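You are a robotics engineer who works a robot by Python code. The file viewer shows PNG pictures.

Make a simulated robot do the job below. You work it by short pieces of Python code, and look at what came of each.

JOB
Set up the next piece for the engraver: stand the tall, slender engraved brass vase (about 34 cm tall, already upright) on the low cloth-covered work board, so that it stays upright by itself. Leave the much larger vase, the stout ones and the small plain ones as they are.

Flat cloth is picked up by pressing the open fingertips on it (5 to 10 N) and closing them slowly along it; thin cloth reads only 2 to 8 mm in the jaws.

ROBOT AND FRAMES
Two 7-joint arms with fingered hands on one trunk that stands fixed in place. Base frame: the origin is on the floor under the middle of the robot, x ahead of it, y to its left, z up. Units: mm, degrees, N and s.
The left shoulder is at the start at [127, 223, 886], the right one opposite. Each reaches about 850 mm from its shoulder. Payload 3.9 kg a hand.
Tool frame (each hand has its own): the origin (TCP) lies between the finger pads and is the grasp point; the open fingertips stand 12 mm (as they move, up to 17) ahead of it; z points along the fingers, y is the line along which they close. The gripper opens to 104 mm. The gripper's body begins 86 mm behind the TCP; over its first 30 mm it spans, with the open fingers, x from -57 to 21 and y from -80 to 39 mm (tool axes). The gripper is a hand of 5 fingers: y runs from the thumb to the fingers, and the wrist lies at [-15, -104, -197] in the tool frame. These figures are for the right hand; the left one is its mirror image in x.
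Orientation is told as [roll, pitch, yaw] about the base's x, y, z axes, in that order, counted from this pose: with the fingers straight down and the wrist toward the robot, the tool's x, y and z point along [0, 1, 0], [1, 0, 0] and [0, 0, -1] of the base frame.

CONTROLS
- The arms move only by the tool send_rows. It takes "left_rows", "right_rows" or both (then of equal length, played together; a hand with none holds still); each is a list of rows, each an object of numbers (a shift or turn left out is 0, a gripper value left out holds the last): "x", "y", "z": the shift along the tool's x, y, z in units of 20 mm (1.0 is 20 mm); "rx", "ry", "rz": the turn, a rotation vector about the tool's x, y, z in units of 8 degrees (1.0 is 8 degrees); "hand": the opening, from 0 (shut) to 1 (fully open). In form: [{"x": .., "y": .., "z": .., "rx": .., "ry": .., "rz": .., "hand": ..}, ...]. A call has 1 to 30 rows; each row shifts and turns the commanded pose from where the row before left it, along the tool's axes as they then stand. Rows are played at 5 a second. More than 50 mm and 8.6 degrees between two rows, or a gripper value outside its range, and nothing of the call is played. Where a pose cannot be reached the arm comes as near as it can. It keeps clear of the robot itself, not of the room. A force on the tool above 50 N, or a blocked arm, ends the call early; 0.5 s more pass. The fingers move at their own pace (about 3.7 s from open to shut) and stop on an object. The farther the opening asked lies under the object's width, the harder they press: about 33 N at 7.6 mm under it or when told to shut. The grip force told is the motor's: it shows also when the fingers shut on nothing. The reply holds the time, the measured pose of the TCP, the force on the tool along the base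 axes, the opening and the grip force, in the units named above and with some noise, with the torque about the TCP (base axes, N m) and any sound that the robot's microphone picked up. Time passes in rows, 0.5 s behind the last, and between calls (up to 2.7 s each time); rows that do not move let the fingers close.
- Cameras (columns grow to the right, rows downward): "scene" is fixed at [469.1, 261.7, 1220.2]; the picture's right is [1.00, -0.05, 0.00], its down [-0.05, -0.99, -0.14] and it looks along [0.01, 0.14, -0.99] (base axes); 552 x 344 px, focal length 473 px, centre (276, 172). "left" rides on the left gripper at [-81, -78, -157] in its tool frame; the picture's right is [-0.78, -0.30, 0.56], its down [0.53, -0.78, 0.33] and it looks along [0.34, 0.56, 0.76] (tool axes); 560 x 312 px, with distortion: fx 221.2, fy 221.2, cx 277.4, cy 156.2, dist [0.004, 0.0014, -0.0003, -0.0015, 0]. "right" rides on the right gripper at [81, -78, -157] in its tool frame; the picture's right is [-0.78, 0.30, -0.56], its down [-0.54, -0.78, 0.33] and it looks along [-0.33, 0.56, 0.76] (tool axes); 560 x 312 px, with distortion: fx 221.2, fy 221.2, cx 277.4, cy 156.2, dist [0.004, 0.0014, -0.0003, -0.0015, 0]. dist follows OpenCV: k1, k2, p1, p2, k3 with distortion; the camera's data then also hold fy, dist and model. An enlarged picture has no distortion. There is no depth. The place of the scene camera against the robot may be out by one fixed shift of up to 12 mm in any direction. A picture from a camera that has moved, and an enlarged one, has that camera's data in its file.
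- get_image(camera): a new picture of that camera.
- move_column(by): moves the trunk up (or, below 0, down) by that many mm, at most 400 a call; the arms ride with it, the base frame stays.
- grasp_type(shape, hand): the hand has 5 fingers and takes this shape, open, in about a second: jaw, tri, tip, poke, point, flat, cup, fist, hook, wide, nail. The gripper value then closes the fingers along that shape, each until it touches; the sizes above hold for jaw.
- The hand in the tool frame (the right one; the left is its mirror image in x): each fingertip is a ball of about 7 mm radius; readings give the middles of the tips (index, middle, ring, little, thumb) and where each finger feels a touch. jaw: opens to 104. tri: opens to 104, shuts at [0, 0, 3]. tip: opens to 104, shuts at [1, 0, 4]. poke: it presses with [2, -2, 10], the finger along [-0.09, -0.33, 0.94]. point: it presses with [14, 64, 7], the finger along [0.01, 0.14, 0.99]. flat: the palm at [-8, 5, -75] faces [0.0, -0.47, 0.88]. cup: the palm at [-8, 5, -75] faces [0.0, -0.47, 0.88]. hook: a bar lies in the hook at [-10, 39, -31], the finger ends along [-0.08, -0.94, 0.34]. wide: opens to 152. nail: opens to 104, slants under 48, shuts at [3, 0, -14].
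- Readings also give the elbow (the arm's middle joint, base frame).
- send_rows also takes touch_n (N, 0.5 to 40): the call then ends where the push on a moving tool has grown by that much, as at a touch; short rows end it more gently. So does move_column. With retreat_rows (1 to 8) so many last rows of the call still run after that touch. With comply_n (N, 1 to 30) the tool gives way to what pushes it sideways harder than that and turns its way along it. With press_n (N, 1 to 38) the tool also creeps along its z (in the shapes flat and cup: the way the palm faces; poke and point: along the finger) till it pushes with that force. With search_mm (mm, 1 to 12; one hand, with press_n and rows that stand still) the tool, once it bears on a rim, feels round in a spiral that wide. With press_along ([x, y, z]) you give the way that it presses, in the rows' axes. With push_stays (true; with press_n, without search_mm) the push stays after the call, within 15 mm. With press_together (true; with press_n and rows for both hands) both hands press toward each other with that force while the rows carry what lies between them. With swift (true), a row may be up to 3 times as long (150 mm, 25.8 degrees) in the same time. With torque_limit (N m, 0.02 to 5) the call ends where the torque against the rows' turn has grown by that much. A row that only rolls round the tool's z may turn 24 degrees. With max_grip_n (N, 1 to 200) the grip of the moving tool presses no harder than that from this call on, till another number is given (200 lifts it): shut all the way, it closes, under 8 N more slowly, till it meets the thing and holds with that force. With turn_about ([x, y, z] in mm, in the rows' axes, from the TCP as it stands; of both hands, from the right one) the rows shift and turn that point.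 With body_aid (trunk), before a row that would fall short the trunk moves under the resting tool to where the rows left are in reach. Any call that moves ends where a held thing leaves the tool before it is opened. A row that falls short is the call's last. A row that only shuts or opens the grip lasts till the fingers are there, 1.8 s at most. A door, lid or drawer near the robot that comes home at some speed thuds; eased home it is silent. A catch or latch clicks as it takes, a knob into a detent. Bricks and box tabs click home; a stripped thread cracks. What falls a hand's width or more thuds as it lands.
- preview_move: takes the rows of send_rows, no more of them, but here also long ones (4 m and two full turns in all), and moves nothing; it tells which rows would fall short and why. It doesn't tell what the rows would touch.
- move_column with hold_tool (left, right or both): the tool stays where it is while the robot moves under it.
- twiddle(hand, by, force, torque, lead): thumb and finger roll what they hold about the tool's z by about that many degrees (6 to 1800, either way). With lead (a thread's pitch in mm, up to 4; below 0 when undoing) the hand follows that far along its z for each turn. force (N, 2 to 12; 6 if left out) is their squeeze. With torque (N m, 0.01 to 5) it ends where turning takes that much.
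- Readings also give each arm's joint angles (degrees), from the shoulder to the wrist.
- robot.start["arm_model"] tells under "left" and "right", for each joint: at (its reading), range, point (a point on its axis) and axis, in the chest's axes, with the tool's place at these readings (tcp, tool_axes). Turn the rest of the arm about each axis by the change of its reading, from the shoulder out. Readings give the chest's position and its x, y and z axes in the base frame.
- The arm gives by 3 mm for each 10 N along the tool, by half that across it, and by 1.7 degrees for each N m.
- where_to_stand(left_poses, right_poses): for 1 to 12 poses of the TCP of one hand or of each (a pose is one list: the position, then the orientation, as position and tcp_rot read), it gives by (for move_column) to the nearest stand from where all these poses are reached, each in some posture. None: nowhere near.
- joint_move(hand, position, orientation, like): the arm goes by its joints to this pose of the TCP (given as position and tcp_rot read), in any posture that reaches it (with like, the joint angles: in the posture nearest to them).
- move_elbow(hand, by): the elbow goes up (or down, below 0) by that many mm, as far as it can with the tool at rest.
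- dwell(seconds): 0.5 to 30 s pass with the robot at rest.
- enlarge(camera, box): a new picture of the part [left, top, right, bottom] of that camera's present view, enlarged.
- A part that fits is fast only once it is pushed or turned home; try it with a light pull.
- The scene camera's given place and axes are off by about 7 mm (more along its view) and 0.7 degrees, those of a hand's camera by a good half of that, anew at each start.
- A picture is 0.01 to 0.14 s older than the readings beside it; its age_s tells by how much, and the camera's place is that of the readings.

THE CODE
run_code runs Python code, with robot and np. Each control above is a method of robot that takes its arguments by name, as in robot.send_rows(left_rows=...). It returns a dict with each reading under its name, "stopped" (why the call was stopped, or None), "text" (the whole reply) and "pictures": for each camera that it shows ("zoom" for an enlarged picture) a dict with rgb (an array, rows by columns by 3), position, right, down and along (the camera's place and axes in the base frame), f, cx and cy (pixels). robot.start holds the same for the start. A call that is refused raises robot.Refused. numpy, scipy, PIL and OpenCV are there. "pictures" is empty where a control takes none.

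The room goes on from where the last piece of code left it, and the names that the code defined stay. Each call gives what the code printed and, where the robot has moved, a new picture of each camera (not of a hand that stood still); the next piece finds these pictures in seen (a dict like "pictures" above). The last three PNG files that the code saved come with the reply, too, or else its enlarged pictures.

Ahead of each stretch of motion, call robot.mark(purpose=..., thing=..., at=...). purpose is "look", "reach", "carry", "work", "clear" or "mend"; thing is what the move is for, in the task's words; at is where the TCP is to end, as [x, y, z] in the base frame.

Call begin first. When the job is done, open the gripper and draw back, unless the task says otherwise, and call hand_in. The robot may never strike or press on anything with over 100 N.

Request:
begin()

```text
The code runs in /workdir/runs/start0.
t: 0.0
left_position: [292.4, 387.0, 472.1]
left_tcp_rot: [-0.1, 0.0, 0.0]
left_contact_force: [0.1, -0.3, 0.1]
left_torque: [-0.03, 0.01, 0.02]
left_gripper_width: 103.6
left_finger_force: 0.1
left_shape: jaw
left_fingertips: [[-6.0, 57.7, 3.2], [11.2, 58.8, 4.4], [28.3, 59.1, 0.1], [42.9, 57.0, -18.0], [-0.5, -58.7, 1.7]]
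left_joint angles: [-43.3, 39.8, 28.7, 133.8, 32.6, -36.4, 17.4]
left_elbow: [-95.9, 441.5, 775.7]
right_position: [296.4, 53.0, 394.3]
right_tcp_rot: [-0.1, 0.0, 0.0]
right_contact_force: [-0.2, -0.7, -0.6]
right_torque: [0.01, 0.0, -0.01]
right_gripper_width: 103.6
right_finger_force: 0.0
right_shape: jaw
right_fingertips: [[5.6, 58.6, 2.9], [-10.4, 58.8, 4.2], [-28.4, 58.8, 1.0], [-42.5, 56.6, -18.7], [0.1, -58.7, 1.4]]
right_joint angles: [0.5, -1.2, -54.8, 109.4, 130.8, 72.1, -126.6]
right_elbow: [3.7, -200.7, 580.2]
trunk travel left (down, up): [-42.0, 349.0]
chest position: [90.7, 1.1, 901.6]
chest axes: [[0.9099, -0.0004, -0.4149], [-0.0004, 1.0, -0.0019], [0.4149, 0.0019, 0.9098]]
at 0 s; pictures: scene, right, left
```

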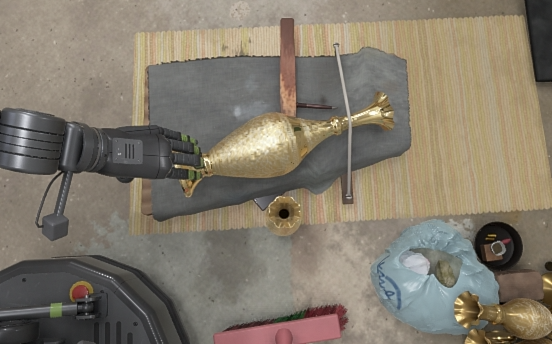

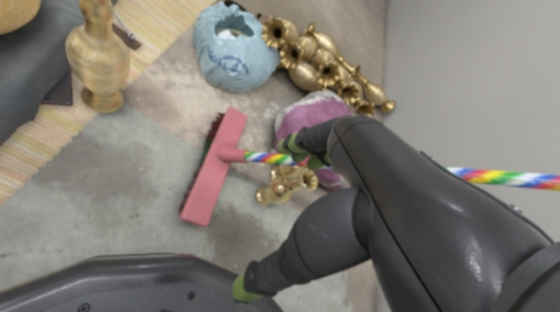

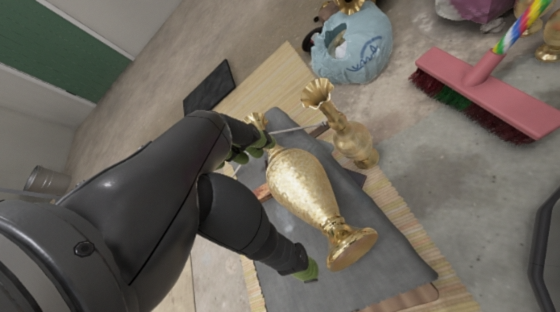

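```python
from PIL import Image
import cv2
print(robot.start.keys())
for k,p in robot.start['pictures'].items():
    print(k,{a:(b if a!='rgb' else b.shape) for a,b in p.items()})
print(robot.start['arm_model'])
for k in ['scene','left','right']:
    r=robot.enlarge(camera=k,box=[0,0,552,344] if k=='scene' else [0,0,560,312])
    z=r['pictures']['zoom']
    print({a:(b if a!='rgb' else b.shape) for a,b in z.items()})
    Image.fromarray(z['rgb']).save(k+'_full.png')
```

```text
dict_keys(['stopped', 'text', 't', 'left_position', 'left_tcp_rot', 'left_contact_force', 'left_torque', 'left_gripper_width', 'left_finger_force', 'left_shape', 'left_fingertips', 'left_joint angles', 'left_elbow', 'right_position', 'right_tcp_rot', 'right_contact_force', 'right_torque', 'right_gripper_width', 'right_finger_force', 'right_shape', 'right_fingertips', 'right_joint angles', 'right_elbow', 'trunk travel left (down, up)', 'chest position', 'chest axes', 'pictures', 'arm_model'])
scene {'position': array([ 469.1,  261.7, 1220.2]), 'right': array([ 0.9988, -0.0494,  0.    ]), 'down': array([-0.0489, -0.9885, -0.1428]), 'along': array([ 0.0071,  0.1427, -0.9897]), 'f': 472.6, 'cx': 276.0, 'cy': 172.0, 'age_s': 0.094, 'rgb': (344, 552, 3)}
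right {'position': array([218.7, 134. , 550.7]), 'right': array([ 0.2958, -0.7759,  0.5573]), 'down': array([-0.7764, -0.5351, -0.3328]), 'along': array([ 0.5564, -0.3343, -0.7607]), 'f': 221.2, 'cx': 277.4, 'cy': 156.2, 'fy': 221.2, 'dist': array([ 0.004 ,  0.0014, -0.0003, -0.0015,  0.    ]), 'model': 'radial', 'age_s': 0.083, 'rgb': (312, 560, 3)}
left {'position': array([212.4, 305.2, 629.9]), 'right': array([-0.2961, -0.7773, -0.555 ]), 'down': array([-0.7766,  0.5342, -0.3337]), 'along': array([ 0.5559,  0.3323, -0.7619]), 'f': 221.2, 'cx': 277.4, 'cy': 156.2, 'fy': 221.2, 'dist': array([ 0.004 ,  0.0014, -0.0003, -0.0015,  0.    ]), 'model': 'radial', 'age_s': 0.075, 'rgb': (312, 560, 3)}
{'left': {'at': [-43.31, 39.83, 28.68, 133.76, 32.59, -36.38, 17.41], 'range': [[-66.0, 170.0], [-23.0, 147.0], [-147.0, 147.0], [2.0, 144.0], [-164.0, 164.0], [-115.0, 115.0], [-172.0, 172.0]], 'point': [[39.8, 151.9, 0.9], [39.7, 221.4, 1.0], [-12.1, 284.4, -53.8], [-116.1, 438.8, -189.2], [-17.3, 436.1, -191.6], [183.8, 399.9, -168.3], [232.1, 400.0, -194.6]], 'axis': [[0.0008, -1.0, -0.0017], [0.7276, 0.0018, -0.686], [0.5273, -0.6411, 0.5576], [-0.0358, -0.6724, -0.7393], [-0.9778, 0.1763, -0.113], [-0.1413, -0.9537, -0.2654], [-0.8789, -0.0025, 0.4769]], 'slides': [False, False, False, False, False, False, False], 'tcp': [360.7, 385.5, -304.5], 'tool_axes': [[-0.0015, 1.0, 0.0025], [0.9098, 0.0003, 0.4149], [0.4149, 0.0029, -0.9098]]}, 'right': {'at': [0.48, -1.2, -54.82, 109.37, 130.78, 72.07, -126.59], 'range': [[-66.0, 170.0], [-23.0, 147.0], [-147.0, 147.0], [2.0, 144.0], [-164.0, 164.0], [-115.0, 115.0], [-172.0, 172.0]], 'point': [[40.0, -155.2, 0.3], [40.1, -224.7, 0.2], [40.9, -222.5, -98.0], [54.2, -200.9, -326.8], [110.5, -121.2, -311.3], [221.5, 35.9, -238.6], [269.8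, 36.0, -264.9]], 'axis': [[0.0008, -1.0, -0.0017], [-1.0, -0.0008, -0.0082], [0.0081, 0.0227, -0.9997], [0.8179, -0.5753, -0.0064], [0.54, 0.7638, 0.3535], [-0.3839, 0.5973, -0.7041], [0.8789, 0.0025, -0.4771]], 'slides': [False, False, False, False, False, False, False], 'tcp': [398.3, 51.5, -374.8], 'tool_axes': [[-0.0015, 1.0, 0.0025], [0.9099, 0.0003, 0.4148], [0.4148, 0.0029, -0.9099]]}}
{'position': array([ 469.1,  261.7, 1220.2]), 'right': array([ 0.9988, -0.0494,  0.    ]), 'down': array([-0.0489, -0.9885, -0.1428]), 'along': array([ 0.0071,  0.1427, -0.9897]), 'f': 472.6, 'cx': 276.0, 'cy': 172.0, 'age_s': 0.094, 'rgb': (344, 552, 3)}
{'position': array([212.4, 305.2, 629.9]), 'right': array([-0.2961, -0.7773, -0.555 ]), 'down': array([-0.7766,  0.5342, -0.3337]), 'along': array([ 0.5559,  0.3323, -0.7619]), 'f': 221.6, 'cx': 276.2, 'cy': 156.0, 'age_s': 0.075, 'rgb': (312, 560, 3)}
{'position': array([218.7, 134. , 550.7]), 'right': array([ 0.2958, -0.7759,  0.5573]), 'down': array([-0.7764, -0.5351, -0.3328]), 'along': array([ 0.5564, -0.3343, -0.7607]), 'f': 221.6, 'cx': 276.2, 'cy': 156.0, 'age_s': 0.083, 'rgb': (312, 560, 3)}
at 0 s; pictures: scene_full.png, left_full.png, right_full.png
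```

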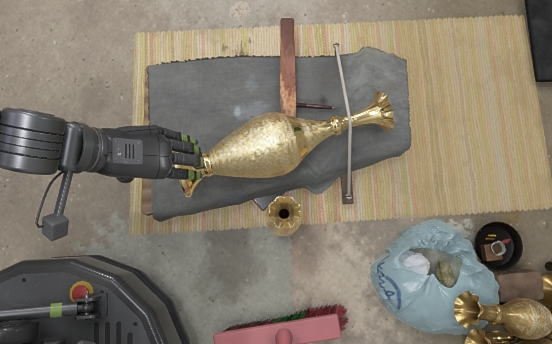

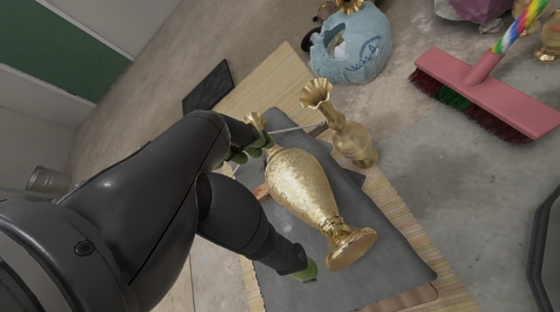

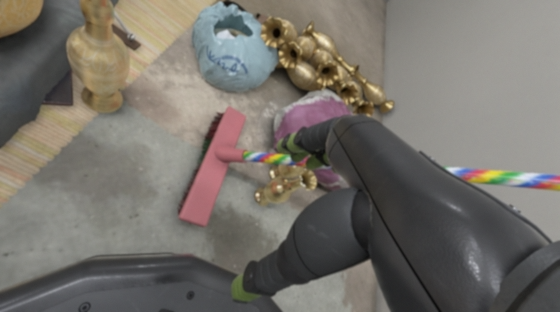

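```python
Z={}
def zoom(name,cam,box,up=2):
    r=robot.enlarge(camera=cam,box=box)
    z=r['pictures']['zoom']; Z[name]=z
    print(name,{a:(b if a!='rgb' else b.shape) for a,b in z.items()})
    im=Image.fromarray(z['rgb']); im=im.resize((im.width*up,im.height*up),Image.LANCZOS); im.save(name+'.png')
    return z
zoom('s1','scene',[120,10,440,250])
zoom('s2','scene',[240,180,330,240])
zoom('l1','left',[270,65,420,185])
```

```text
s1 {'position': array([ 469.1,  261.7, 1220.2]), 'right': array([ 0.9988, -0.0494,  0.    ]), 'down': array([-0.0489, -0.9885, -0.1428]), 'along': array([ 0.0071,  0.1427, -0.9897]), 'f': 677.3, 'cx': 270.3, 'cy': 232.2, 'age_s': 0.094, 'rgb': (344, 552, 3)}
s2 {'position': array([ 469.1,  261.7, 1220.2]), 'right': array([ 0.9988, -0.0494,  0.    ]), 'down': array([-0.0489, -0.9885, -0.1428]), 'along': array([ 0.0071,  0.1427, -0.9897]), 'f': 2709.4, 'cx': 224.4, 'cy': -45.9, 'age_s': 0.094, 'rgb': (344, 552, 3)}
l1 {'position': array([212.4, 305.2, 629.9]), 'right': array([-0.2961, -0.7773, -0.555 ]), 'down': array([-0.7766,  0.5342, -0.3337]), 'along': array([ 0.5559,  0.3323, -0.7619]), 'f': 575.0, 'cx': 104.0, 'cy': 236.9, 'age_s': 0.075, 'rgb': (312, 560, 3)}
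at 0 s; pictures: s1.png, s2.png, l1.png
```

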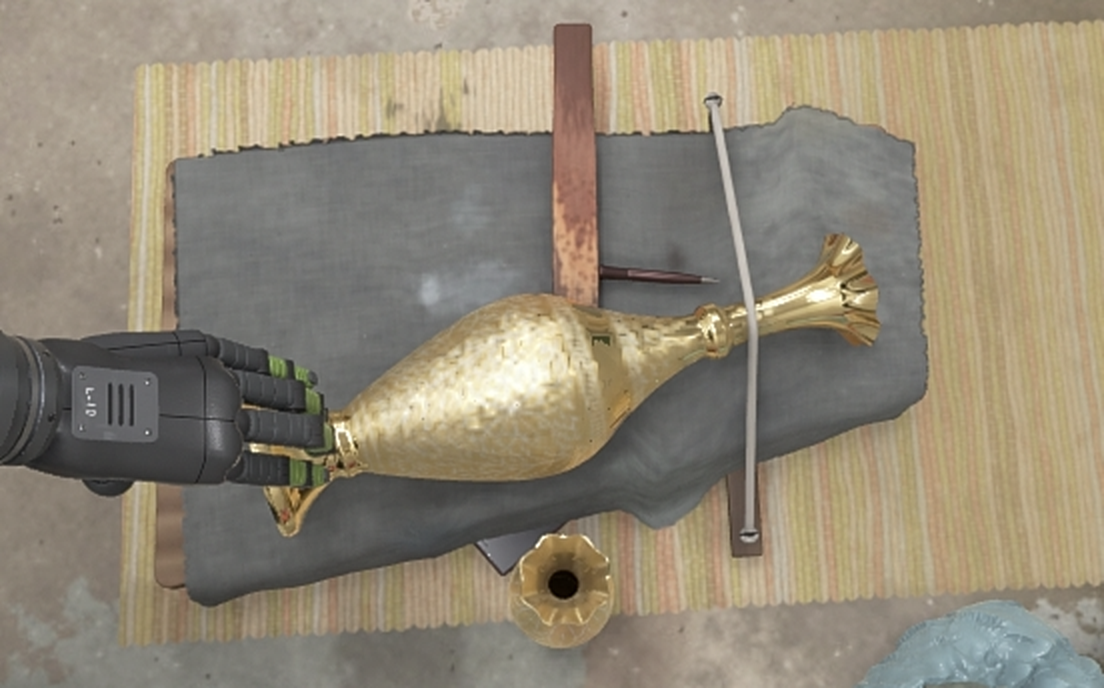

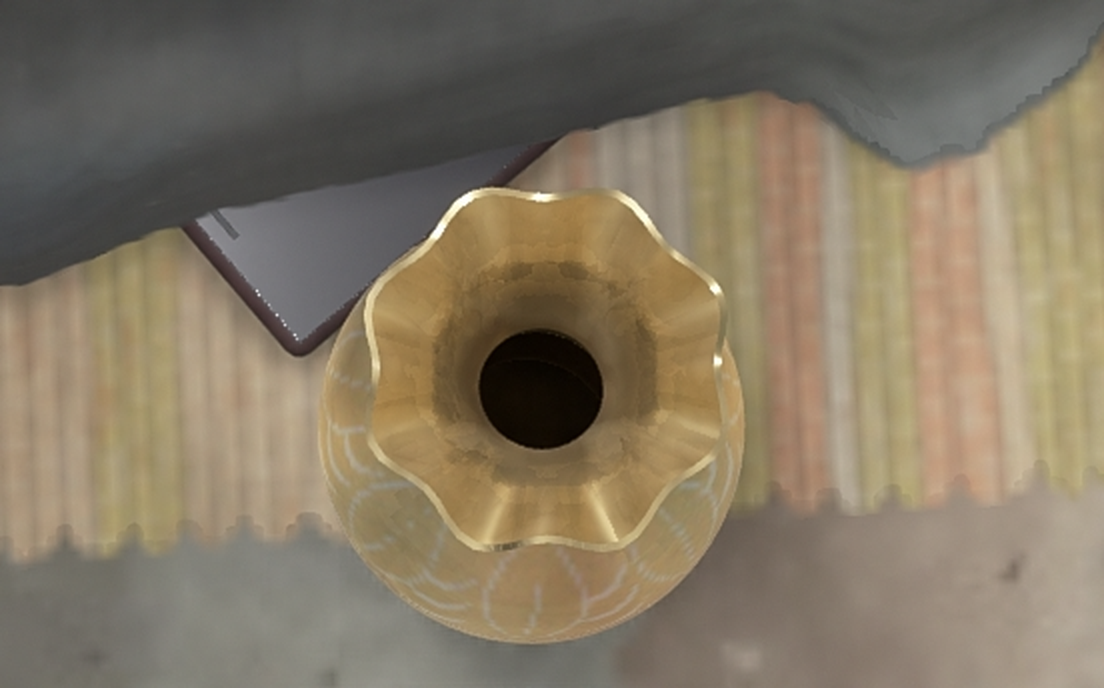

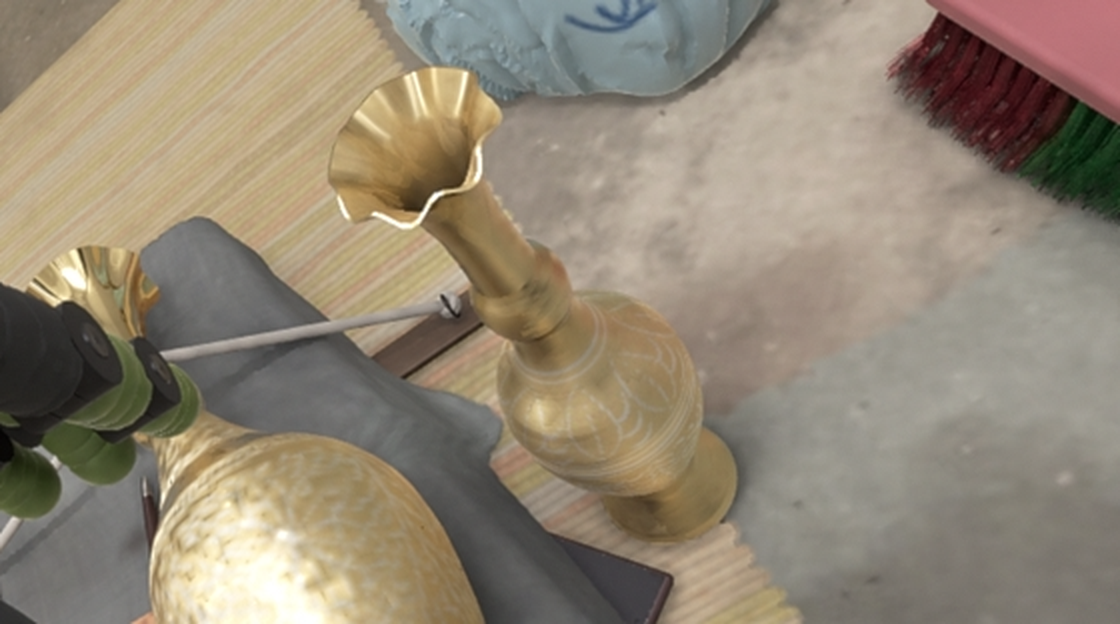

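```python
zoom('r1','right',[0,0,210,120])
zoom('r2','right',[240,5,420,215])
zoom('l2','left',[220,170,470,312])
```

```text
r1 {'position': array([218.7, 134. , 550.7]), 'right': array([ 0.2958, -0.7759,  0.5573]), 'down': array([-0.7764, -0.5351, -0.3328]), 'along': array([ 0.5564, -0.3343, -0.7607]), 'f': 575.4, 'cx': 722.3, 'cy': 404.4, 'age_s': 0.083, 'rgb': (312, 560, 3)}
r2 {'position': array([218.7, 134. , 550.7]), 'right': array([ 0.2958, -0.7759,  0.5573]), 'down': array([-0.7764, -0.5351, -0.3328]), 'along': array([ 0.5564, -0.3343, -0.7607]), 'f': 329.0, 'cx': 201.5, 'cy': 224.2, 'age_s': 0.083, 'rgb': (312, 560, 3)}
l2 {'position': array([212.4, 305.2, 629.9]), 'right': array([-0.2961, -0.7773, -0.555 ]), 'down': array([-0.7766,  0.5342, -0.3337]), 'along': array([ 0.5559,  0.3323, -0.7619]), 'f': 486.3, 'cx': 131.1, 'cy': -30.3, 'age_s': 0.075, 'rgb': (312, 560, 3)}
at 0 s; pictures: r1.png, r2.png, l2.png
```

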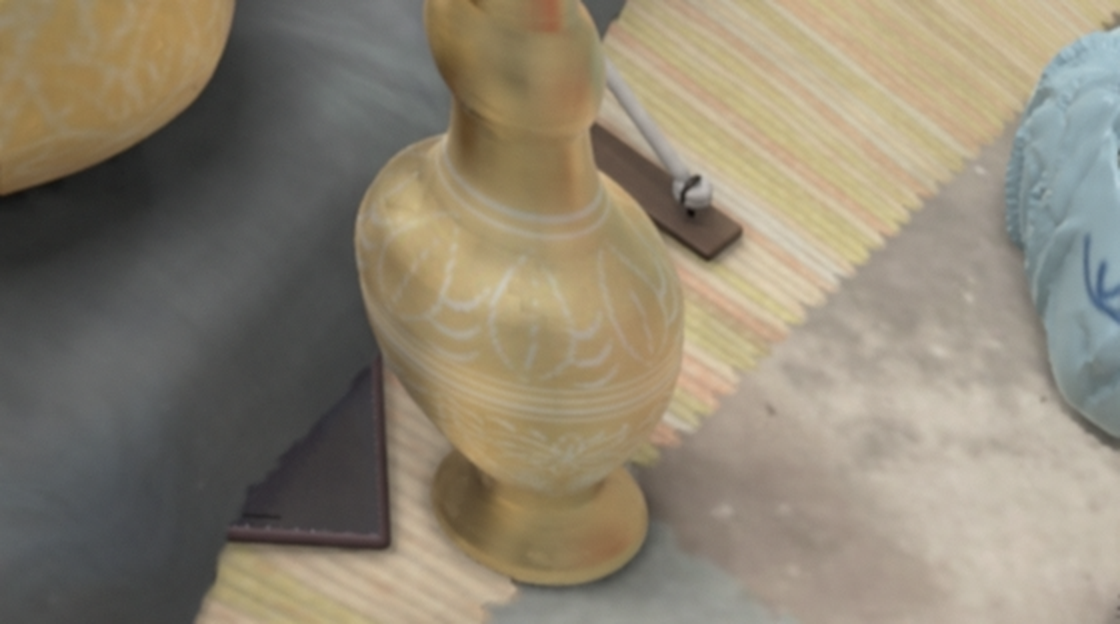

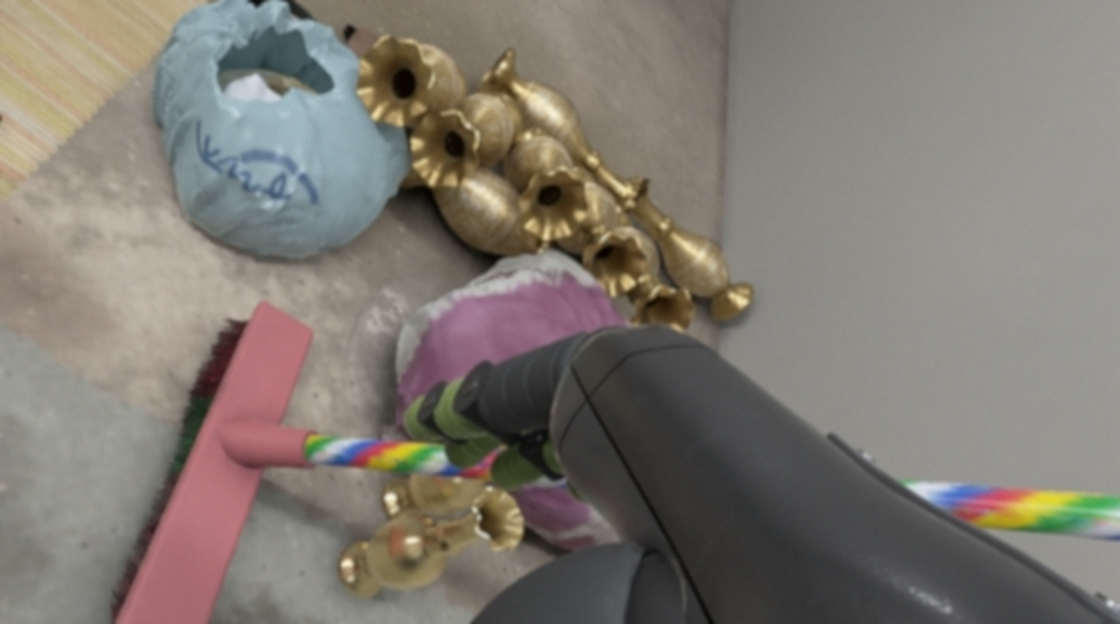

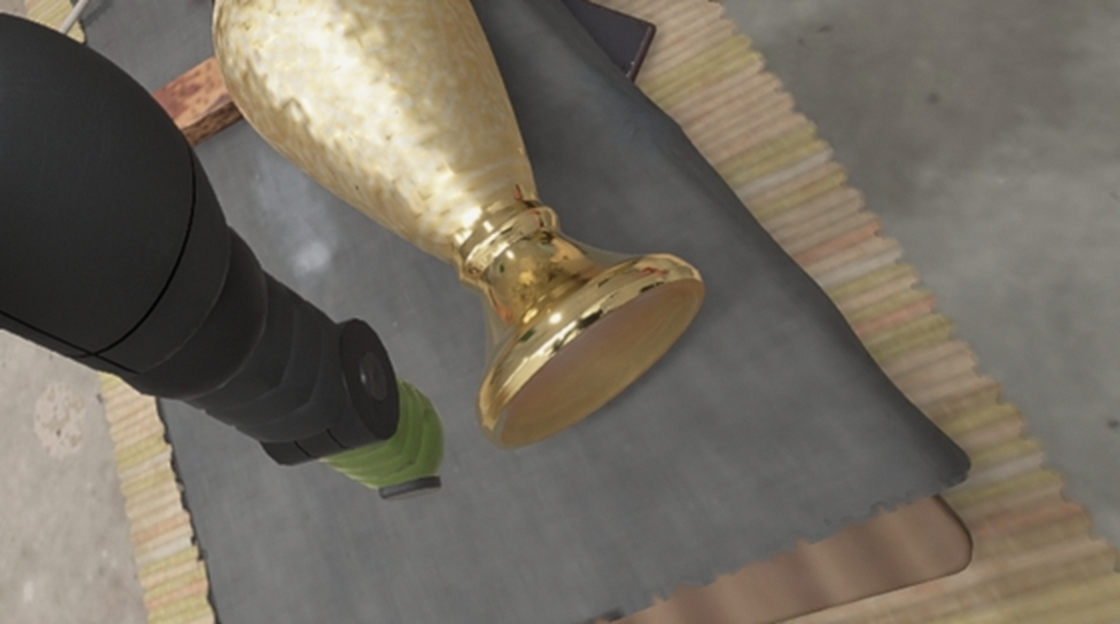

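```python
def ray(p,u,v,s=2):
    if s!=1: u=(u+0.5)/s-0.5; v=(v+0.5)/s-0.5
    d=p['right']*(u-p['cx'])/p['f']+p['down']*(v-p['cy'])/p['f']+p['along']
    return np.array(p['position'],float),d/np.linalg.norm(d)
def tri(*rs):
    A=np.zeros((3,3));b=np.zeros(3)
    for o,d in rs:
        M=np.eye(3)-np.outer(d,d);A+=M;b+=M@o
    x=np.linalg.solve(A,b)
    return x.round(1),[round(float(np.linalg.norm(np.cross(x-o,d))),1) for o,d in rs]
def atz(r,z):
    o,d=r; return (o+d*(z-o[2])/d[2]).round(1)
def proj(p,X,s=2):
    d=np.array(X,float)-p['position']; a=d@p['along']
    u=p['cx']+p['f']*(d@p['right'])/a; v=p['cy']+p['f']*(d@p['down'])/a
    return np.stack([(u+.5)*s-.5,(v+.5)*s-.5],-1)
print('mouth',tri(ray(Z['s2'],545,370),ray(Z['l1'],415,145)))
print('phone corner',tri(ray(Z['s2'],298,353),ray(Z['l1'],673,574),ray(Z['r1'],388,545)))
print('foot',tri(ray(Z['l1'],668,480),ray(Z['r1'],540,508)))
print('knot',tri(ray(Z['s1'],749,537),ray(Z['l1'],449,305),ray(Z['r1'],692,191)))
print('white spot',tri(ray(Z['s1'],429,291),ray(Z['l2'],313,256)))
print('cloth corner',tri(ray(Z['s1'],200,603),ray(Z['l2'],968,472)))
print('board corner',tri(ray(Z['s1'],160,583),ray(Z['l2'],966,566)))
print('pen tip',tri(ray(Z['s1'],718,280),ray(Z['l1'],144,477)))
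for uv in [(178,160),(550,135),(550,290),(180,330),(400,240),(915,145),(920,400),(300,240)]:
    print(uv,atz(ray(Z['s1'],*uv),50),atz(ray(Z['s1'],*uv),100))
zoom('s3','scene',[135,40,305,146])
zoom('l3','left',[230,180,330,312])
```

```text
mouth (array([487.2, 316.3, 339.3]), [3.9, 3.9])
phone corner (array([431.4, 345.1,  24.2]), [11.4, 1.7, 13.1])
foot (array([459.6, 319.8,  54.9]), [5.4, 5.4])
knot (array([648.5, 371.3,  37.2]), [14.0, 1.3, 14.4])
white spot (array([387. , 583. ,  88.7]), [2.7, 2.7])
cloth corner (array([175.4, 328.9,  37.2]), [3.1, 3.1])
board corner (array([148. , 347.4,  64.9]), [4.6, 4.6])
pen tip (array([636.5, 581.7,  87. ]), [3.3, 3.3])
(178, 160) [164.  724.2  50. ] [177.1 704.4 100. ]
(550, 135) [500.4 731.2  50. ] [499.1 711.1 100. ]
(550, 290) [493.2 587.   50. ] [492.1 573.1 100. ]
(180, 330) [164.1 566.8  50. ] [177.1 553.7 100. ]
(400, 240) [361.5 639.6  50. ] [366.1 623.5 100. ]
(915, 145) [829.4 705.4  50. ] [814.  686.5 100. ]
(920, 400) [813.  471.5  50. ] [798.3 462.6 100. ]
(300, 240) [272.2 644.   50. ] [280.6 627.7 100. ]
s3 {'position': array([ 469.1,  261.7, 1220.2]), 'right': array([ 0.9988, -0.0494,  0.    ]), 'down': array([-0.0489, -0.9885, -0.1428]), 'along': array([ 0.0071,  0.1427, -0.9897]), 'f': 1533.6, 'cx': 457.7, 'cy': 428.4, 'age_s': 0.094, 'rgb': (344, 552, 3)}
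l3 {'position': array([212.4, 305.2, 629.9]), 'right': array([-0.2961, -0.7773, -0.555 ]), 'down': array([-0.7766,  0.5342, -0.3337]), 'along': array([ 0.5559,  0.3323, -0.7619]), 'f': 523.4, 'cx': 273.5, 'cy': -56.4, 'age_s': 0.075, 'rgb': (312, 560, 3)}
at 0 s; pictures: s3.png, l3.png
```

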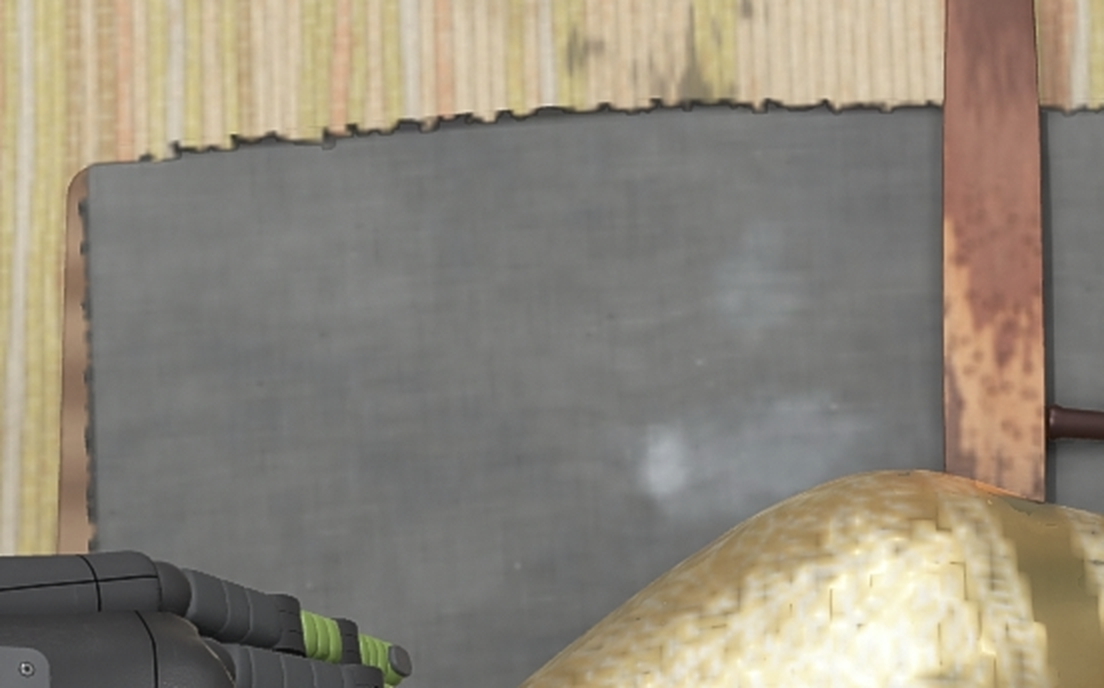

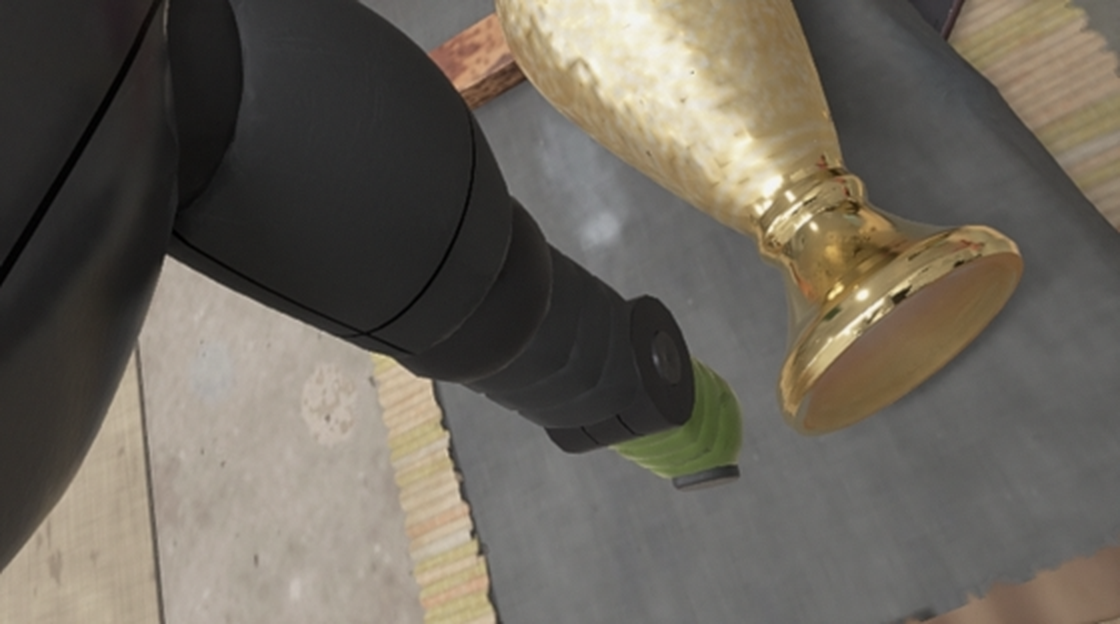

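```python
def mosaic(cam,k=4,region=None):
    W,H=(552,344) if cam=='scene' else (560,312)
    base=robot.enlarge(camera=cam,box=[0,0,W,H])['pictures']['zoom']
    out=dict(base); out['f']=base['f']*k; out['cx']=(base['cx']+.5)*k-.5; out['cy']=(base['cy']+.5)*k-.5
    img=cv2.resize(base['rgb'],(W*k,H*k),interpolation=cv2.INTER_CUBIC)
    w,h=W/k,H/k
    l,t,r_,b=region or (0,0,W,H)
    for y in np.linspace(t,max(t,b-h),int(np.ceil((b-t-h)/(h*.92)))+1):
        for x in np.linspace(l,max(l,r_-w),int(np.ceil((r_-l-w)/(w*.92)))+1):
            z=robot.enlarge(camera=cam,box=[int(x),int(y),int(x+w),int(y+h)])['pictures']['zoom']
            s=out['f']/z['f']
            M=np.array([[s,0,out['cx']-s*z['cx']],[0,s,out['cy']-s*z['cy']]])
            wi=cv2.warpAffine(z['rgb'],M,(W*k,H*k),flags=cv2.INTER_LINEAR)
            m=cv2.warpAffine(np.full(z['rgb'].shape[:2],255,np.uint8),M,(W*k,H*k))==255
            img[m]=wi[m]
    out['rgb']=img
    return out
MS=mosaic('scene',3); ML=mosaic('left',4,(170,0,560,312)); MR=mosaic('right',4,(0,0,400,312))
def ortho(p,z,x0=100,x1=1000,y0=-50,y1=850,res=1):
    xs,ys=np.meshgrid(np.arange(x0,x1,res),np.arange(y1,y0,-res))
    P=np.stack([xs,ys,np.full_like(xs,z,dtype=float)],-1)
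    uv=proj(p,P,1).astype(np.float32)
    return cv2.remap(p['rgb'],uv[...,0],uv[...,1],cv2.INTER_LINEAR)
for n,p in [('oS',MS),('oL',ML),('oR',MR)]:
    Image.fromarray(ortho(p,0)).save(n+'.png')
```

```text
at 0 s; pictures: oS.png, oL.png, oR.png
```

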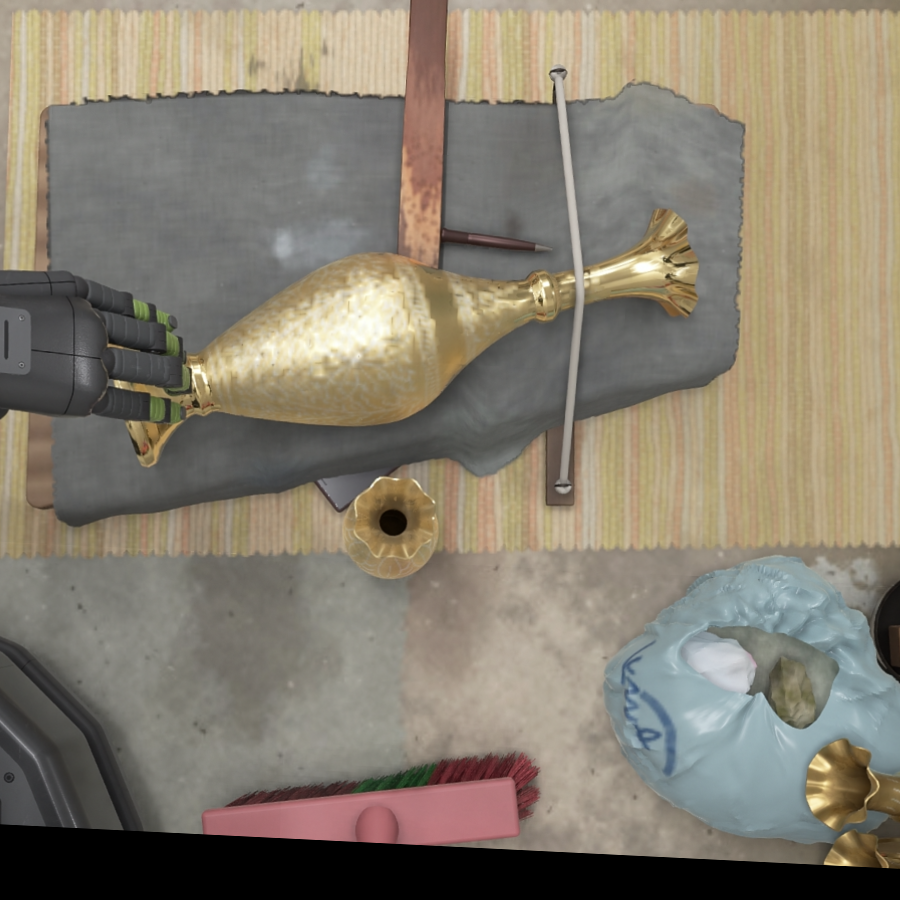

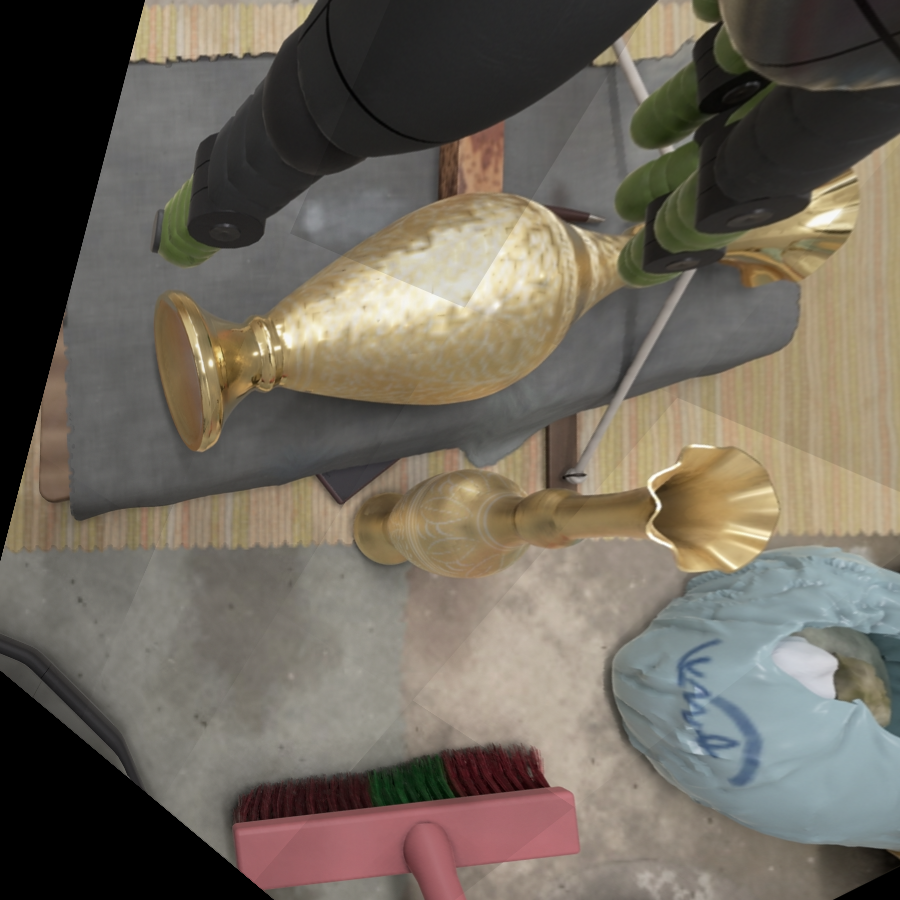

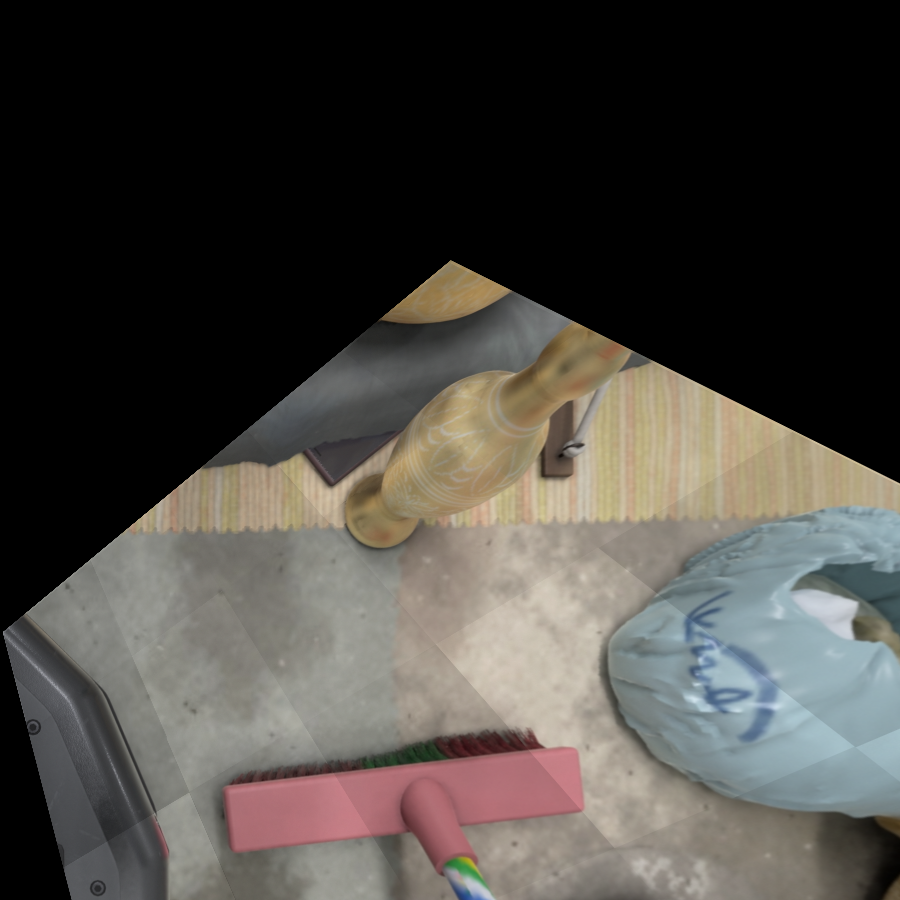

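```python
from scipy.spatial.transform import Rotation as Rot, Slerp
def vert(p,c,res=0.4,w=90,z0=-60,z1=400):
    d=np.array([c[0],c[1],0])-np.array([*p['position'][:2],0]); d/=np.linalg.norm(d)
    s=np.array([d[1],-d[0],0])
    us,zs=np.meshgrid(np.arange(-w,w,res),np.arange(z1,z0,-res))
    P=np.array([c[0],c[1],0])+us[...,None]*s+zs[...,None]*np.array([0,0,1.])
    uv=proj(p,P,1).astype(np.float32)
    im=cv2.remap(p['rgb'],uv[...,0],uv[...,1],cv2.INTER_CUBIC)
    for z in range(int(np.ceil(z0/20))*20,int(z1),20):
        y=int((z1-z)/res); cv2.line(im,(0,y),(25,y),(255,0,0),1); cv2.putText(im,str(z),(27,y+4),0,.4,(255,0,0))
    for u in range(-60,61,20):
        x=int((u+w)/res)
        for y in range(0,im.shape[0],25): cv2.circle(im,(x,y),1,(0,0,255),-1)
    return im
Image.fromarray(np.hstack([vert(ML,(487,321)),vert(MR,(481,337))])).save('prof.png')
R0=np.array([[0,1,0],[1,0,0],[0,0,-1.]]).T
def R_from(rpy): return Rot.from_euler('xyz',rpy,degrees=True).as_matrix()@R0
def rpy_from(R): return Rot.from_matrix(R@R0.T).as_euler('xyz',degrees=True)
def side(th,tilt):
    th,t=np.radians([th,tilt])
    z=np.array([np.cos(th)*np.cos(t),np.sin(th)*np.cos(t),-np.sin(t)]); y=np.array([-np.sin(th),np.cos(th),0]); x=np.cross(y,z)
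    return np.stack([x,y,z],1)
for tilt in [0,10,20,30]:
    for th in [-60,-40,-20,0,20]:
        R=side(th,tilt+0.01)
        r=robot.where_to_stand(left_poses=[[487,319,285,*map(float,rpy_from(R))]])
        print(tilt,th,r['text'].replace('\n',' | '))
```

```text
0 -60 by: None
0 -40 by: None
0 -20 by: None
0 0 by: None
0 20 by: None
10 -60 by: None
10 -40 by: None
10 -20 by: None
10 0 by: None
10 20 by: None
20 -60 by: None
20 -40 by: 0.0
20 -20 by: 0.0
20 0 by: 0.0
20 20 by: 0.0
30 -60 by: 0.0
30 -40 by: 0.0
30 -20 by: 0.0
30 0 by: 0.0
30 20 by: 0.0
at 0 s; pictures: scene, prof.png
```

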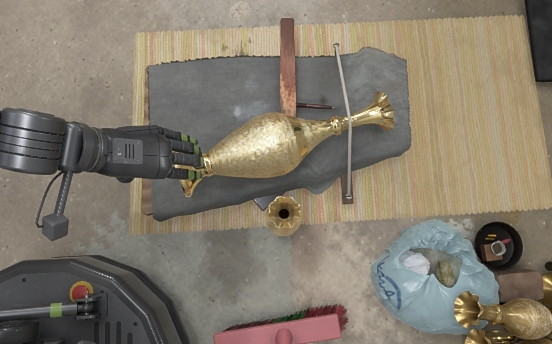

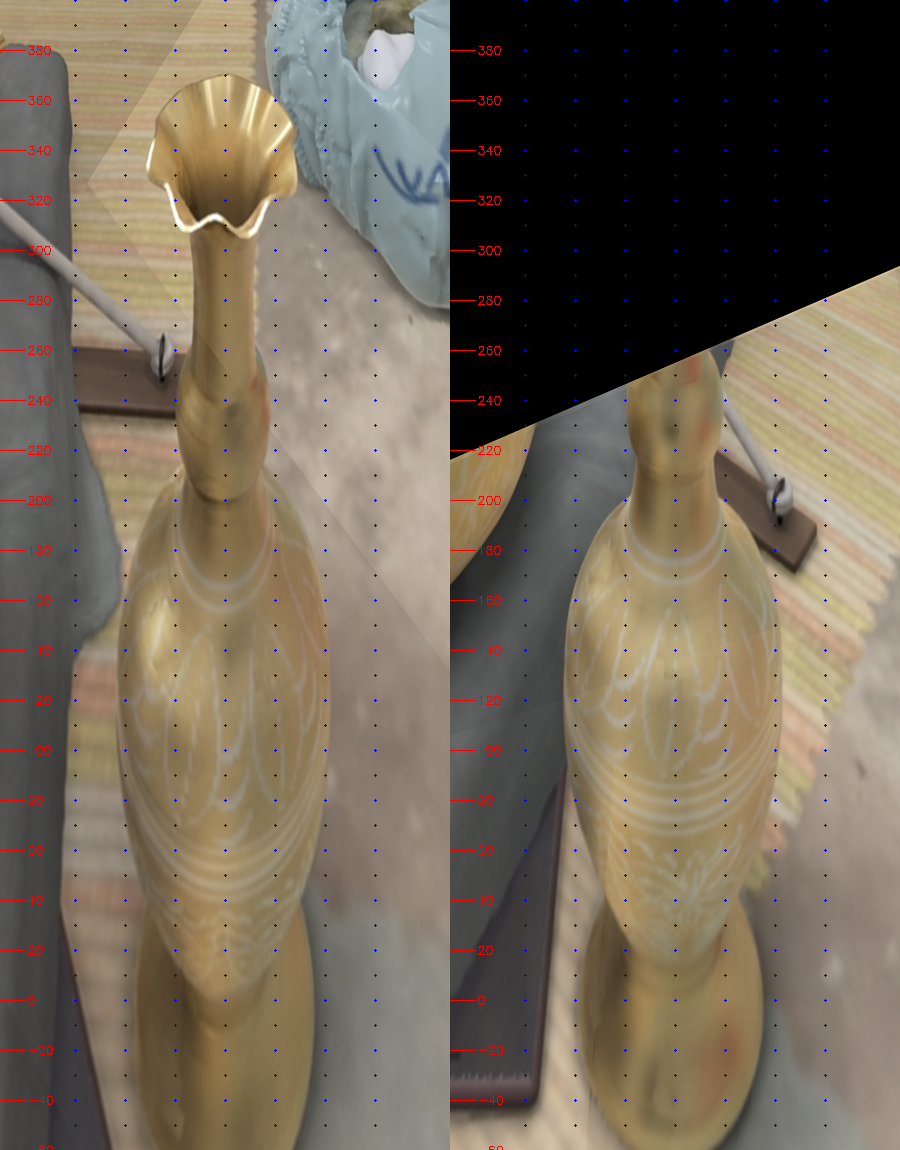

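```python
def rows_from(poses,p0,Ra,hands=None):
    rows=[];p=np.array(p0,float);R=Ra
    for i,(q,Q) in enumerate(poses):
        d=R.T@(np.array(q)-p)/20; w=Rot.from_matrix(R.T@Q).as_rotvec(degrees=True)/8
        r=dict(zip(['x','y','z','rx','ry','rz'],map(float,[*d,*w])))
        if hands is not None: r['hand']=float(hands[i])
        rows.append(r);p=np.array(q,float);R=Q
    return rows
def ease(n):
    t=np.arange(1,n+1)/n
    return .5-.5*np.cos(np.pi*t)
def seg(p0,Ra,p1,Rb,n,e=True):
    s=ease(n) if e else np.arange(1,n+1)/n
    sl=Slerp([0,1],Rot.from_matrix([Ra,Rb]))
    return [(np.array(p0)*(1-a)+np.array(p1)*a,sl(min(a,1)).as_matrix()) for a in s]
cp=np.array(robot.start['left_position'],float); cR=R_from(robot.start['left_tcp_rot'])
G=np.array([487,319,292.])
for th,tilt in [(-20,20),(-20,23),(-20,26),(-10,20),(-10,23),(-30,23)]:
    Rg=side(th,tilt); pre=G-90*Rg[:,2]; Rp=side(30,tilt)
    P=seg(cp,cR,pre,Rg,8,False)+seg(pre,Rg,G,Rg,3,False)+seg(G,Rg,G+[0,0,290],Rg,4,False)+seg(G+[0,0,290],Rg,[320,615,582],Rp,5,False)+seg([320,615,582],Rp,[320,615,355],Rp,4,False)+seg([320,615,355],Rp,np.array([320,615,375])-110*Rp[:,2],Rp,3,False)
    r=robot.preview_move(left_rows=rows_from(P,cp,cR))
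    print(th,tilt,r['text'])
```

```text
-20 20 every row is in reach
left fingertips at the last pose, as now bent (base frame): [[205.0, 616.0, 419.0], [201.0, 614.0, 403.0], [192.0, 610.0, 389.0], [173.0, 596.0, 381.0], [261.0, 513.0, 414.0]]
-20 23 every row is in reach
left fingertips at the last pose, as now bent (base frame): [[207.0, 617.0, 424.0], [202.0, 615.0, 408.0], [192.0, 611.0, 394.0], [174.0, 596.0, 388.0], [263.0, 514.0, 419.0]]
-20 26 every row is in reach
left fingertips at the last pose, as now bent (base frame): [[210.0, 618.0, 430.0], [203.0, 616.0, 414.0], [193.0, 611.0, 401.0], [174.0, 597.0, 395.0], [265.0, 515.0, 425.0]]
-10 20 every row is in reach
left fingertips at the last pose, as now bent (base frame): [[205.0, 616.0, 419.0], [200.0, 614.0, 403.0], [192.0, 610.0, 389.0], [173.0, 596.0, 381.0], [261.0, 513.0, 414.0]]
-10 23 every row is in reach
left fingertips at the last pose, as now bent (base frame): [[207.0, 617.0, 424.0], [202.0, 615.0, 408.0], [193.0, 611.0, 394.0], [174.0, 597.0, 388.0], [263.0, 514.0, 419.0]]
-30 23 every row is in reach
left fingertips at the last pose, as now bent (base frame): [[207.0, 617.0, 424.0], [202.0, 615.0, 408.0], [192.0, 611.0, 394.0], [174.0, 596.0, 388.0], [263.0, 514.0, 419.0]]
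at 0 s; pictures: scene
```

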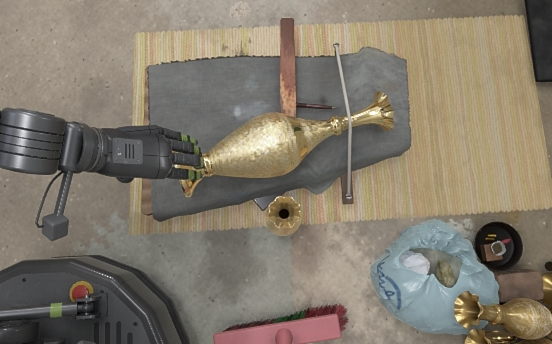

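```python
Rg=side(-20,20); pre=G-90*Rg[:,2]
def show(r):
    print('stopped:',r['stopped'])
    print('\n'.join(l for l in r['text'].split('\n') if not l.startswith('right')))
def go(P,hands=None,**kw):
    global cp,cR,last
    r=robot.send_rows(left_rows=rows_from(P,cp,cR,hands),**kw); last=r
    if r['stopped'] is None: cp=np.array(P[-1][0],float); cR=P[-1][1]
    else: cp=np.array(r['left_position'],float); cR=R_from(r['left_tcp_rot'])
    show(r); print('cmd',cp.round(1),rpy_from(cR).round(1))
    return r
robot.mark(purpose='reach',thing='tall slender engraved brass vase',at=[float(a) for a in pre])
r=go(seg(cp,cR,pre,Rg,20),hands=1-0.25*ease(20))
```

```text
stopped: None
t: 5.2
left_position: [408.0, 348.8, 326.0]
left_tcp_rot: [-69.9, 0.0, 70.1]
left_contact_force: [0.4, 0.4, 1.3]
left_torque: [-0.01, 0.03, 0.01]
left_gripper_width: 78.0
left_finger_force: 0.1
left_shape: jaw
left_fingertips: [[-6.1, 46.1, 4.4], [10.7, 45.8, 3.3], [27.4, 47.1, 0.6], [43.6, 48.7, -15.7], [0.6, -47.0, 2.6]]
left_joint angles: [-5.3, 16.2, -4.8, 77.1, 54.0, 32.5, 49.7]
left_elbow: [-11.7, 313.6, 599.0]
left joints allow a turn about the tool's z of: [80.0, -20.0]
trunk travel left (down, up): [-42.0, 349.0]
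chest position: [91.0, 0.6, 901.6]
chest axes: [[0.9097, -0.0005, -0.4152], [0.0, 1.0, -0.0013], [0.4152, 0.0012, 0.9097]]
cmd [407.5 347.9 322.8] [-70.   0.  70.]
at 5 s; pictures: scene, left
```

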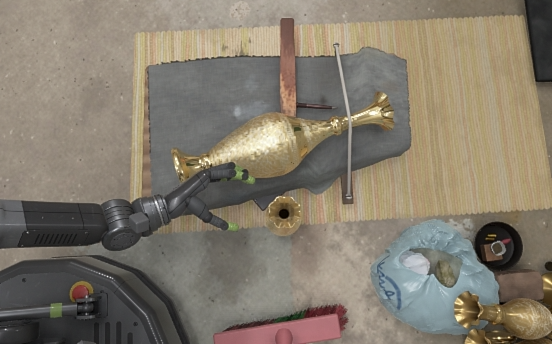

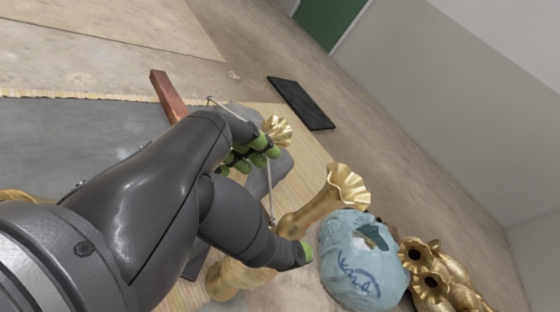

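```python
def tips(r):
    R=R_from(r['left_tcp_rot']); return np.array(r['left_position'])+np.array(r['left_fingertips'])@R.T
def over(name,pts,col=(255,0,0),rad=None):
    im=np.array(Image.open(name+'.png'))
    for X in pts:
        u,v=proj(Z[name],X); cv2.circle(im,(int(round(u)),int(round(v))),2,col,-1)
        if rad: cv2.circle(im,(int(round(u)),int(round(v))),int(2*Z[name]['f']*rad/((np.array(X)-Z[name]['position'])@Z[name]['along'])),col,1)
    Image.fromarray(im).save(name+'.png')
zoom('s4','scene',[190,155,325,240]); zoom('l4','left',[200,130,400,305])
T=tips(last); print(T.round(1))
for n in ['s4','l4']:
    over(n,T,rad=7); over(n,[[487,319,z] for z in [0,135,215,250,292,340]],(0,0,255))
```

```text
s4 {'position': array([ 469.1,  261.7, 1220.2]), 'right': array([ 0.9988, -0.0494,  0.    ]), 'down': array([-0.0489, -0.9885, -0.1428]), 'along': array([ 0.0071,  0.1427, -0.9897]), 'f': 1912.5, 'cx': 350.9, 'cy': 68.8, 'age_s': 0.069, 'rgb': (344, 552, 3)}
l4 {'position': array([267.4, 314.5, 455.4]), 'right': array([ 0.6419, -0.5487,  0.5356]), 'down': array([-0.1439, -0.7723, -0.6188]), 'along': array([ 0.7531,  0.3201, -0.5747]), 'f': 394.5, 'cx': 239.3, 'cy': 46.7, 'age_s': 0.083, 'rgb': (312, 560, 3)}
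[[429.5 390.  330.2]
 [423.  392.1 314.8]
 [415.7 396.1 300.1]
 [396.6 404.7 290.5]
 [394.1 303.8 324.5]]
at 5 s; pictures: s4.png, l4.png
```

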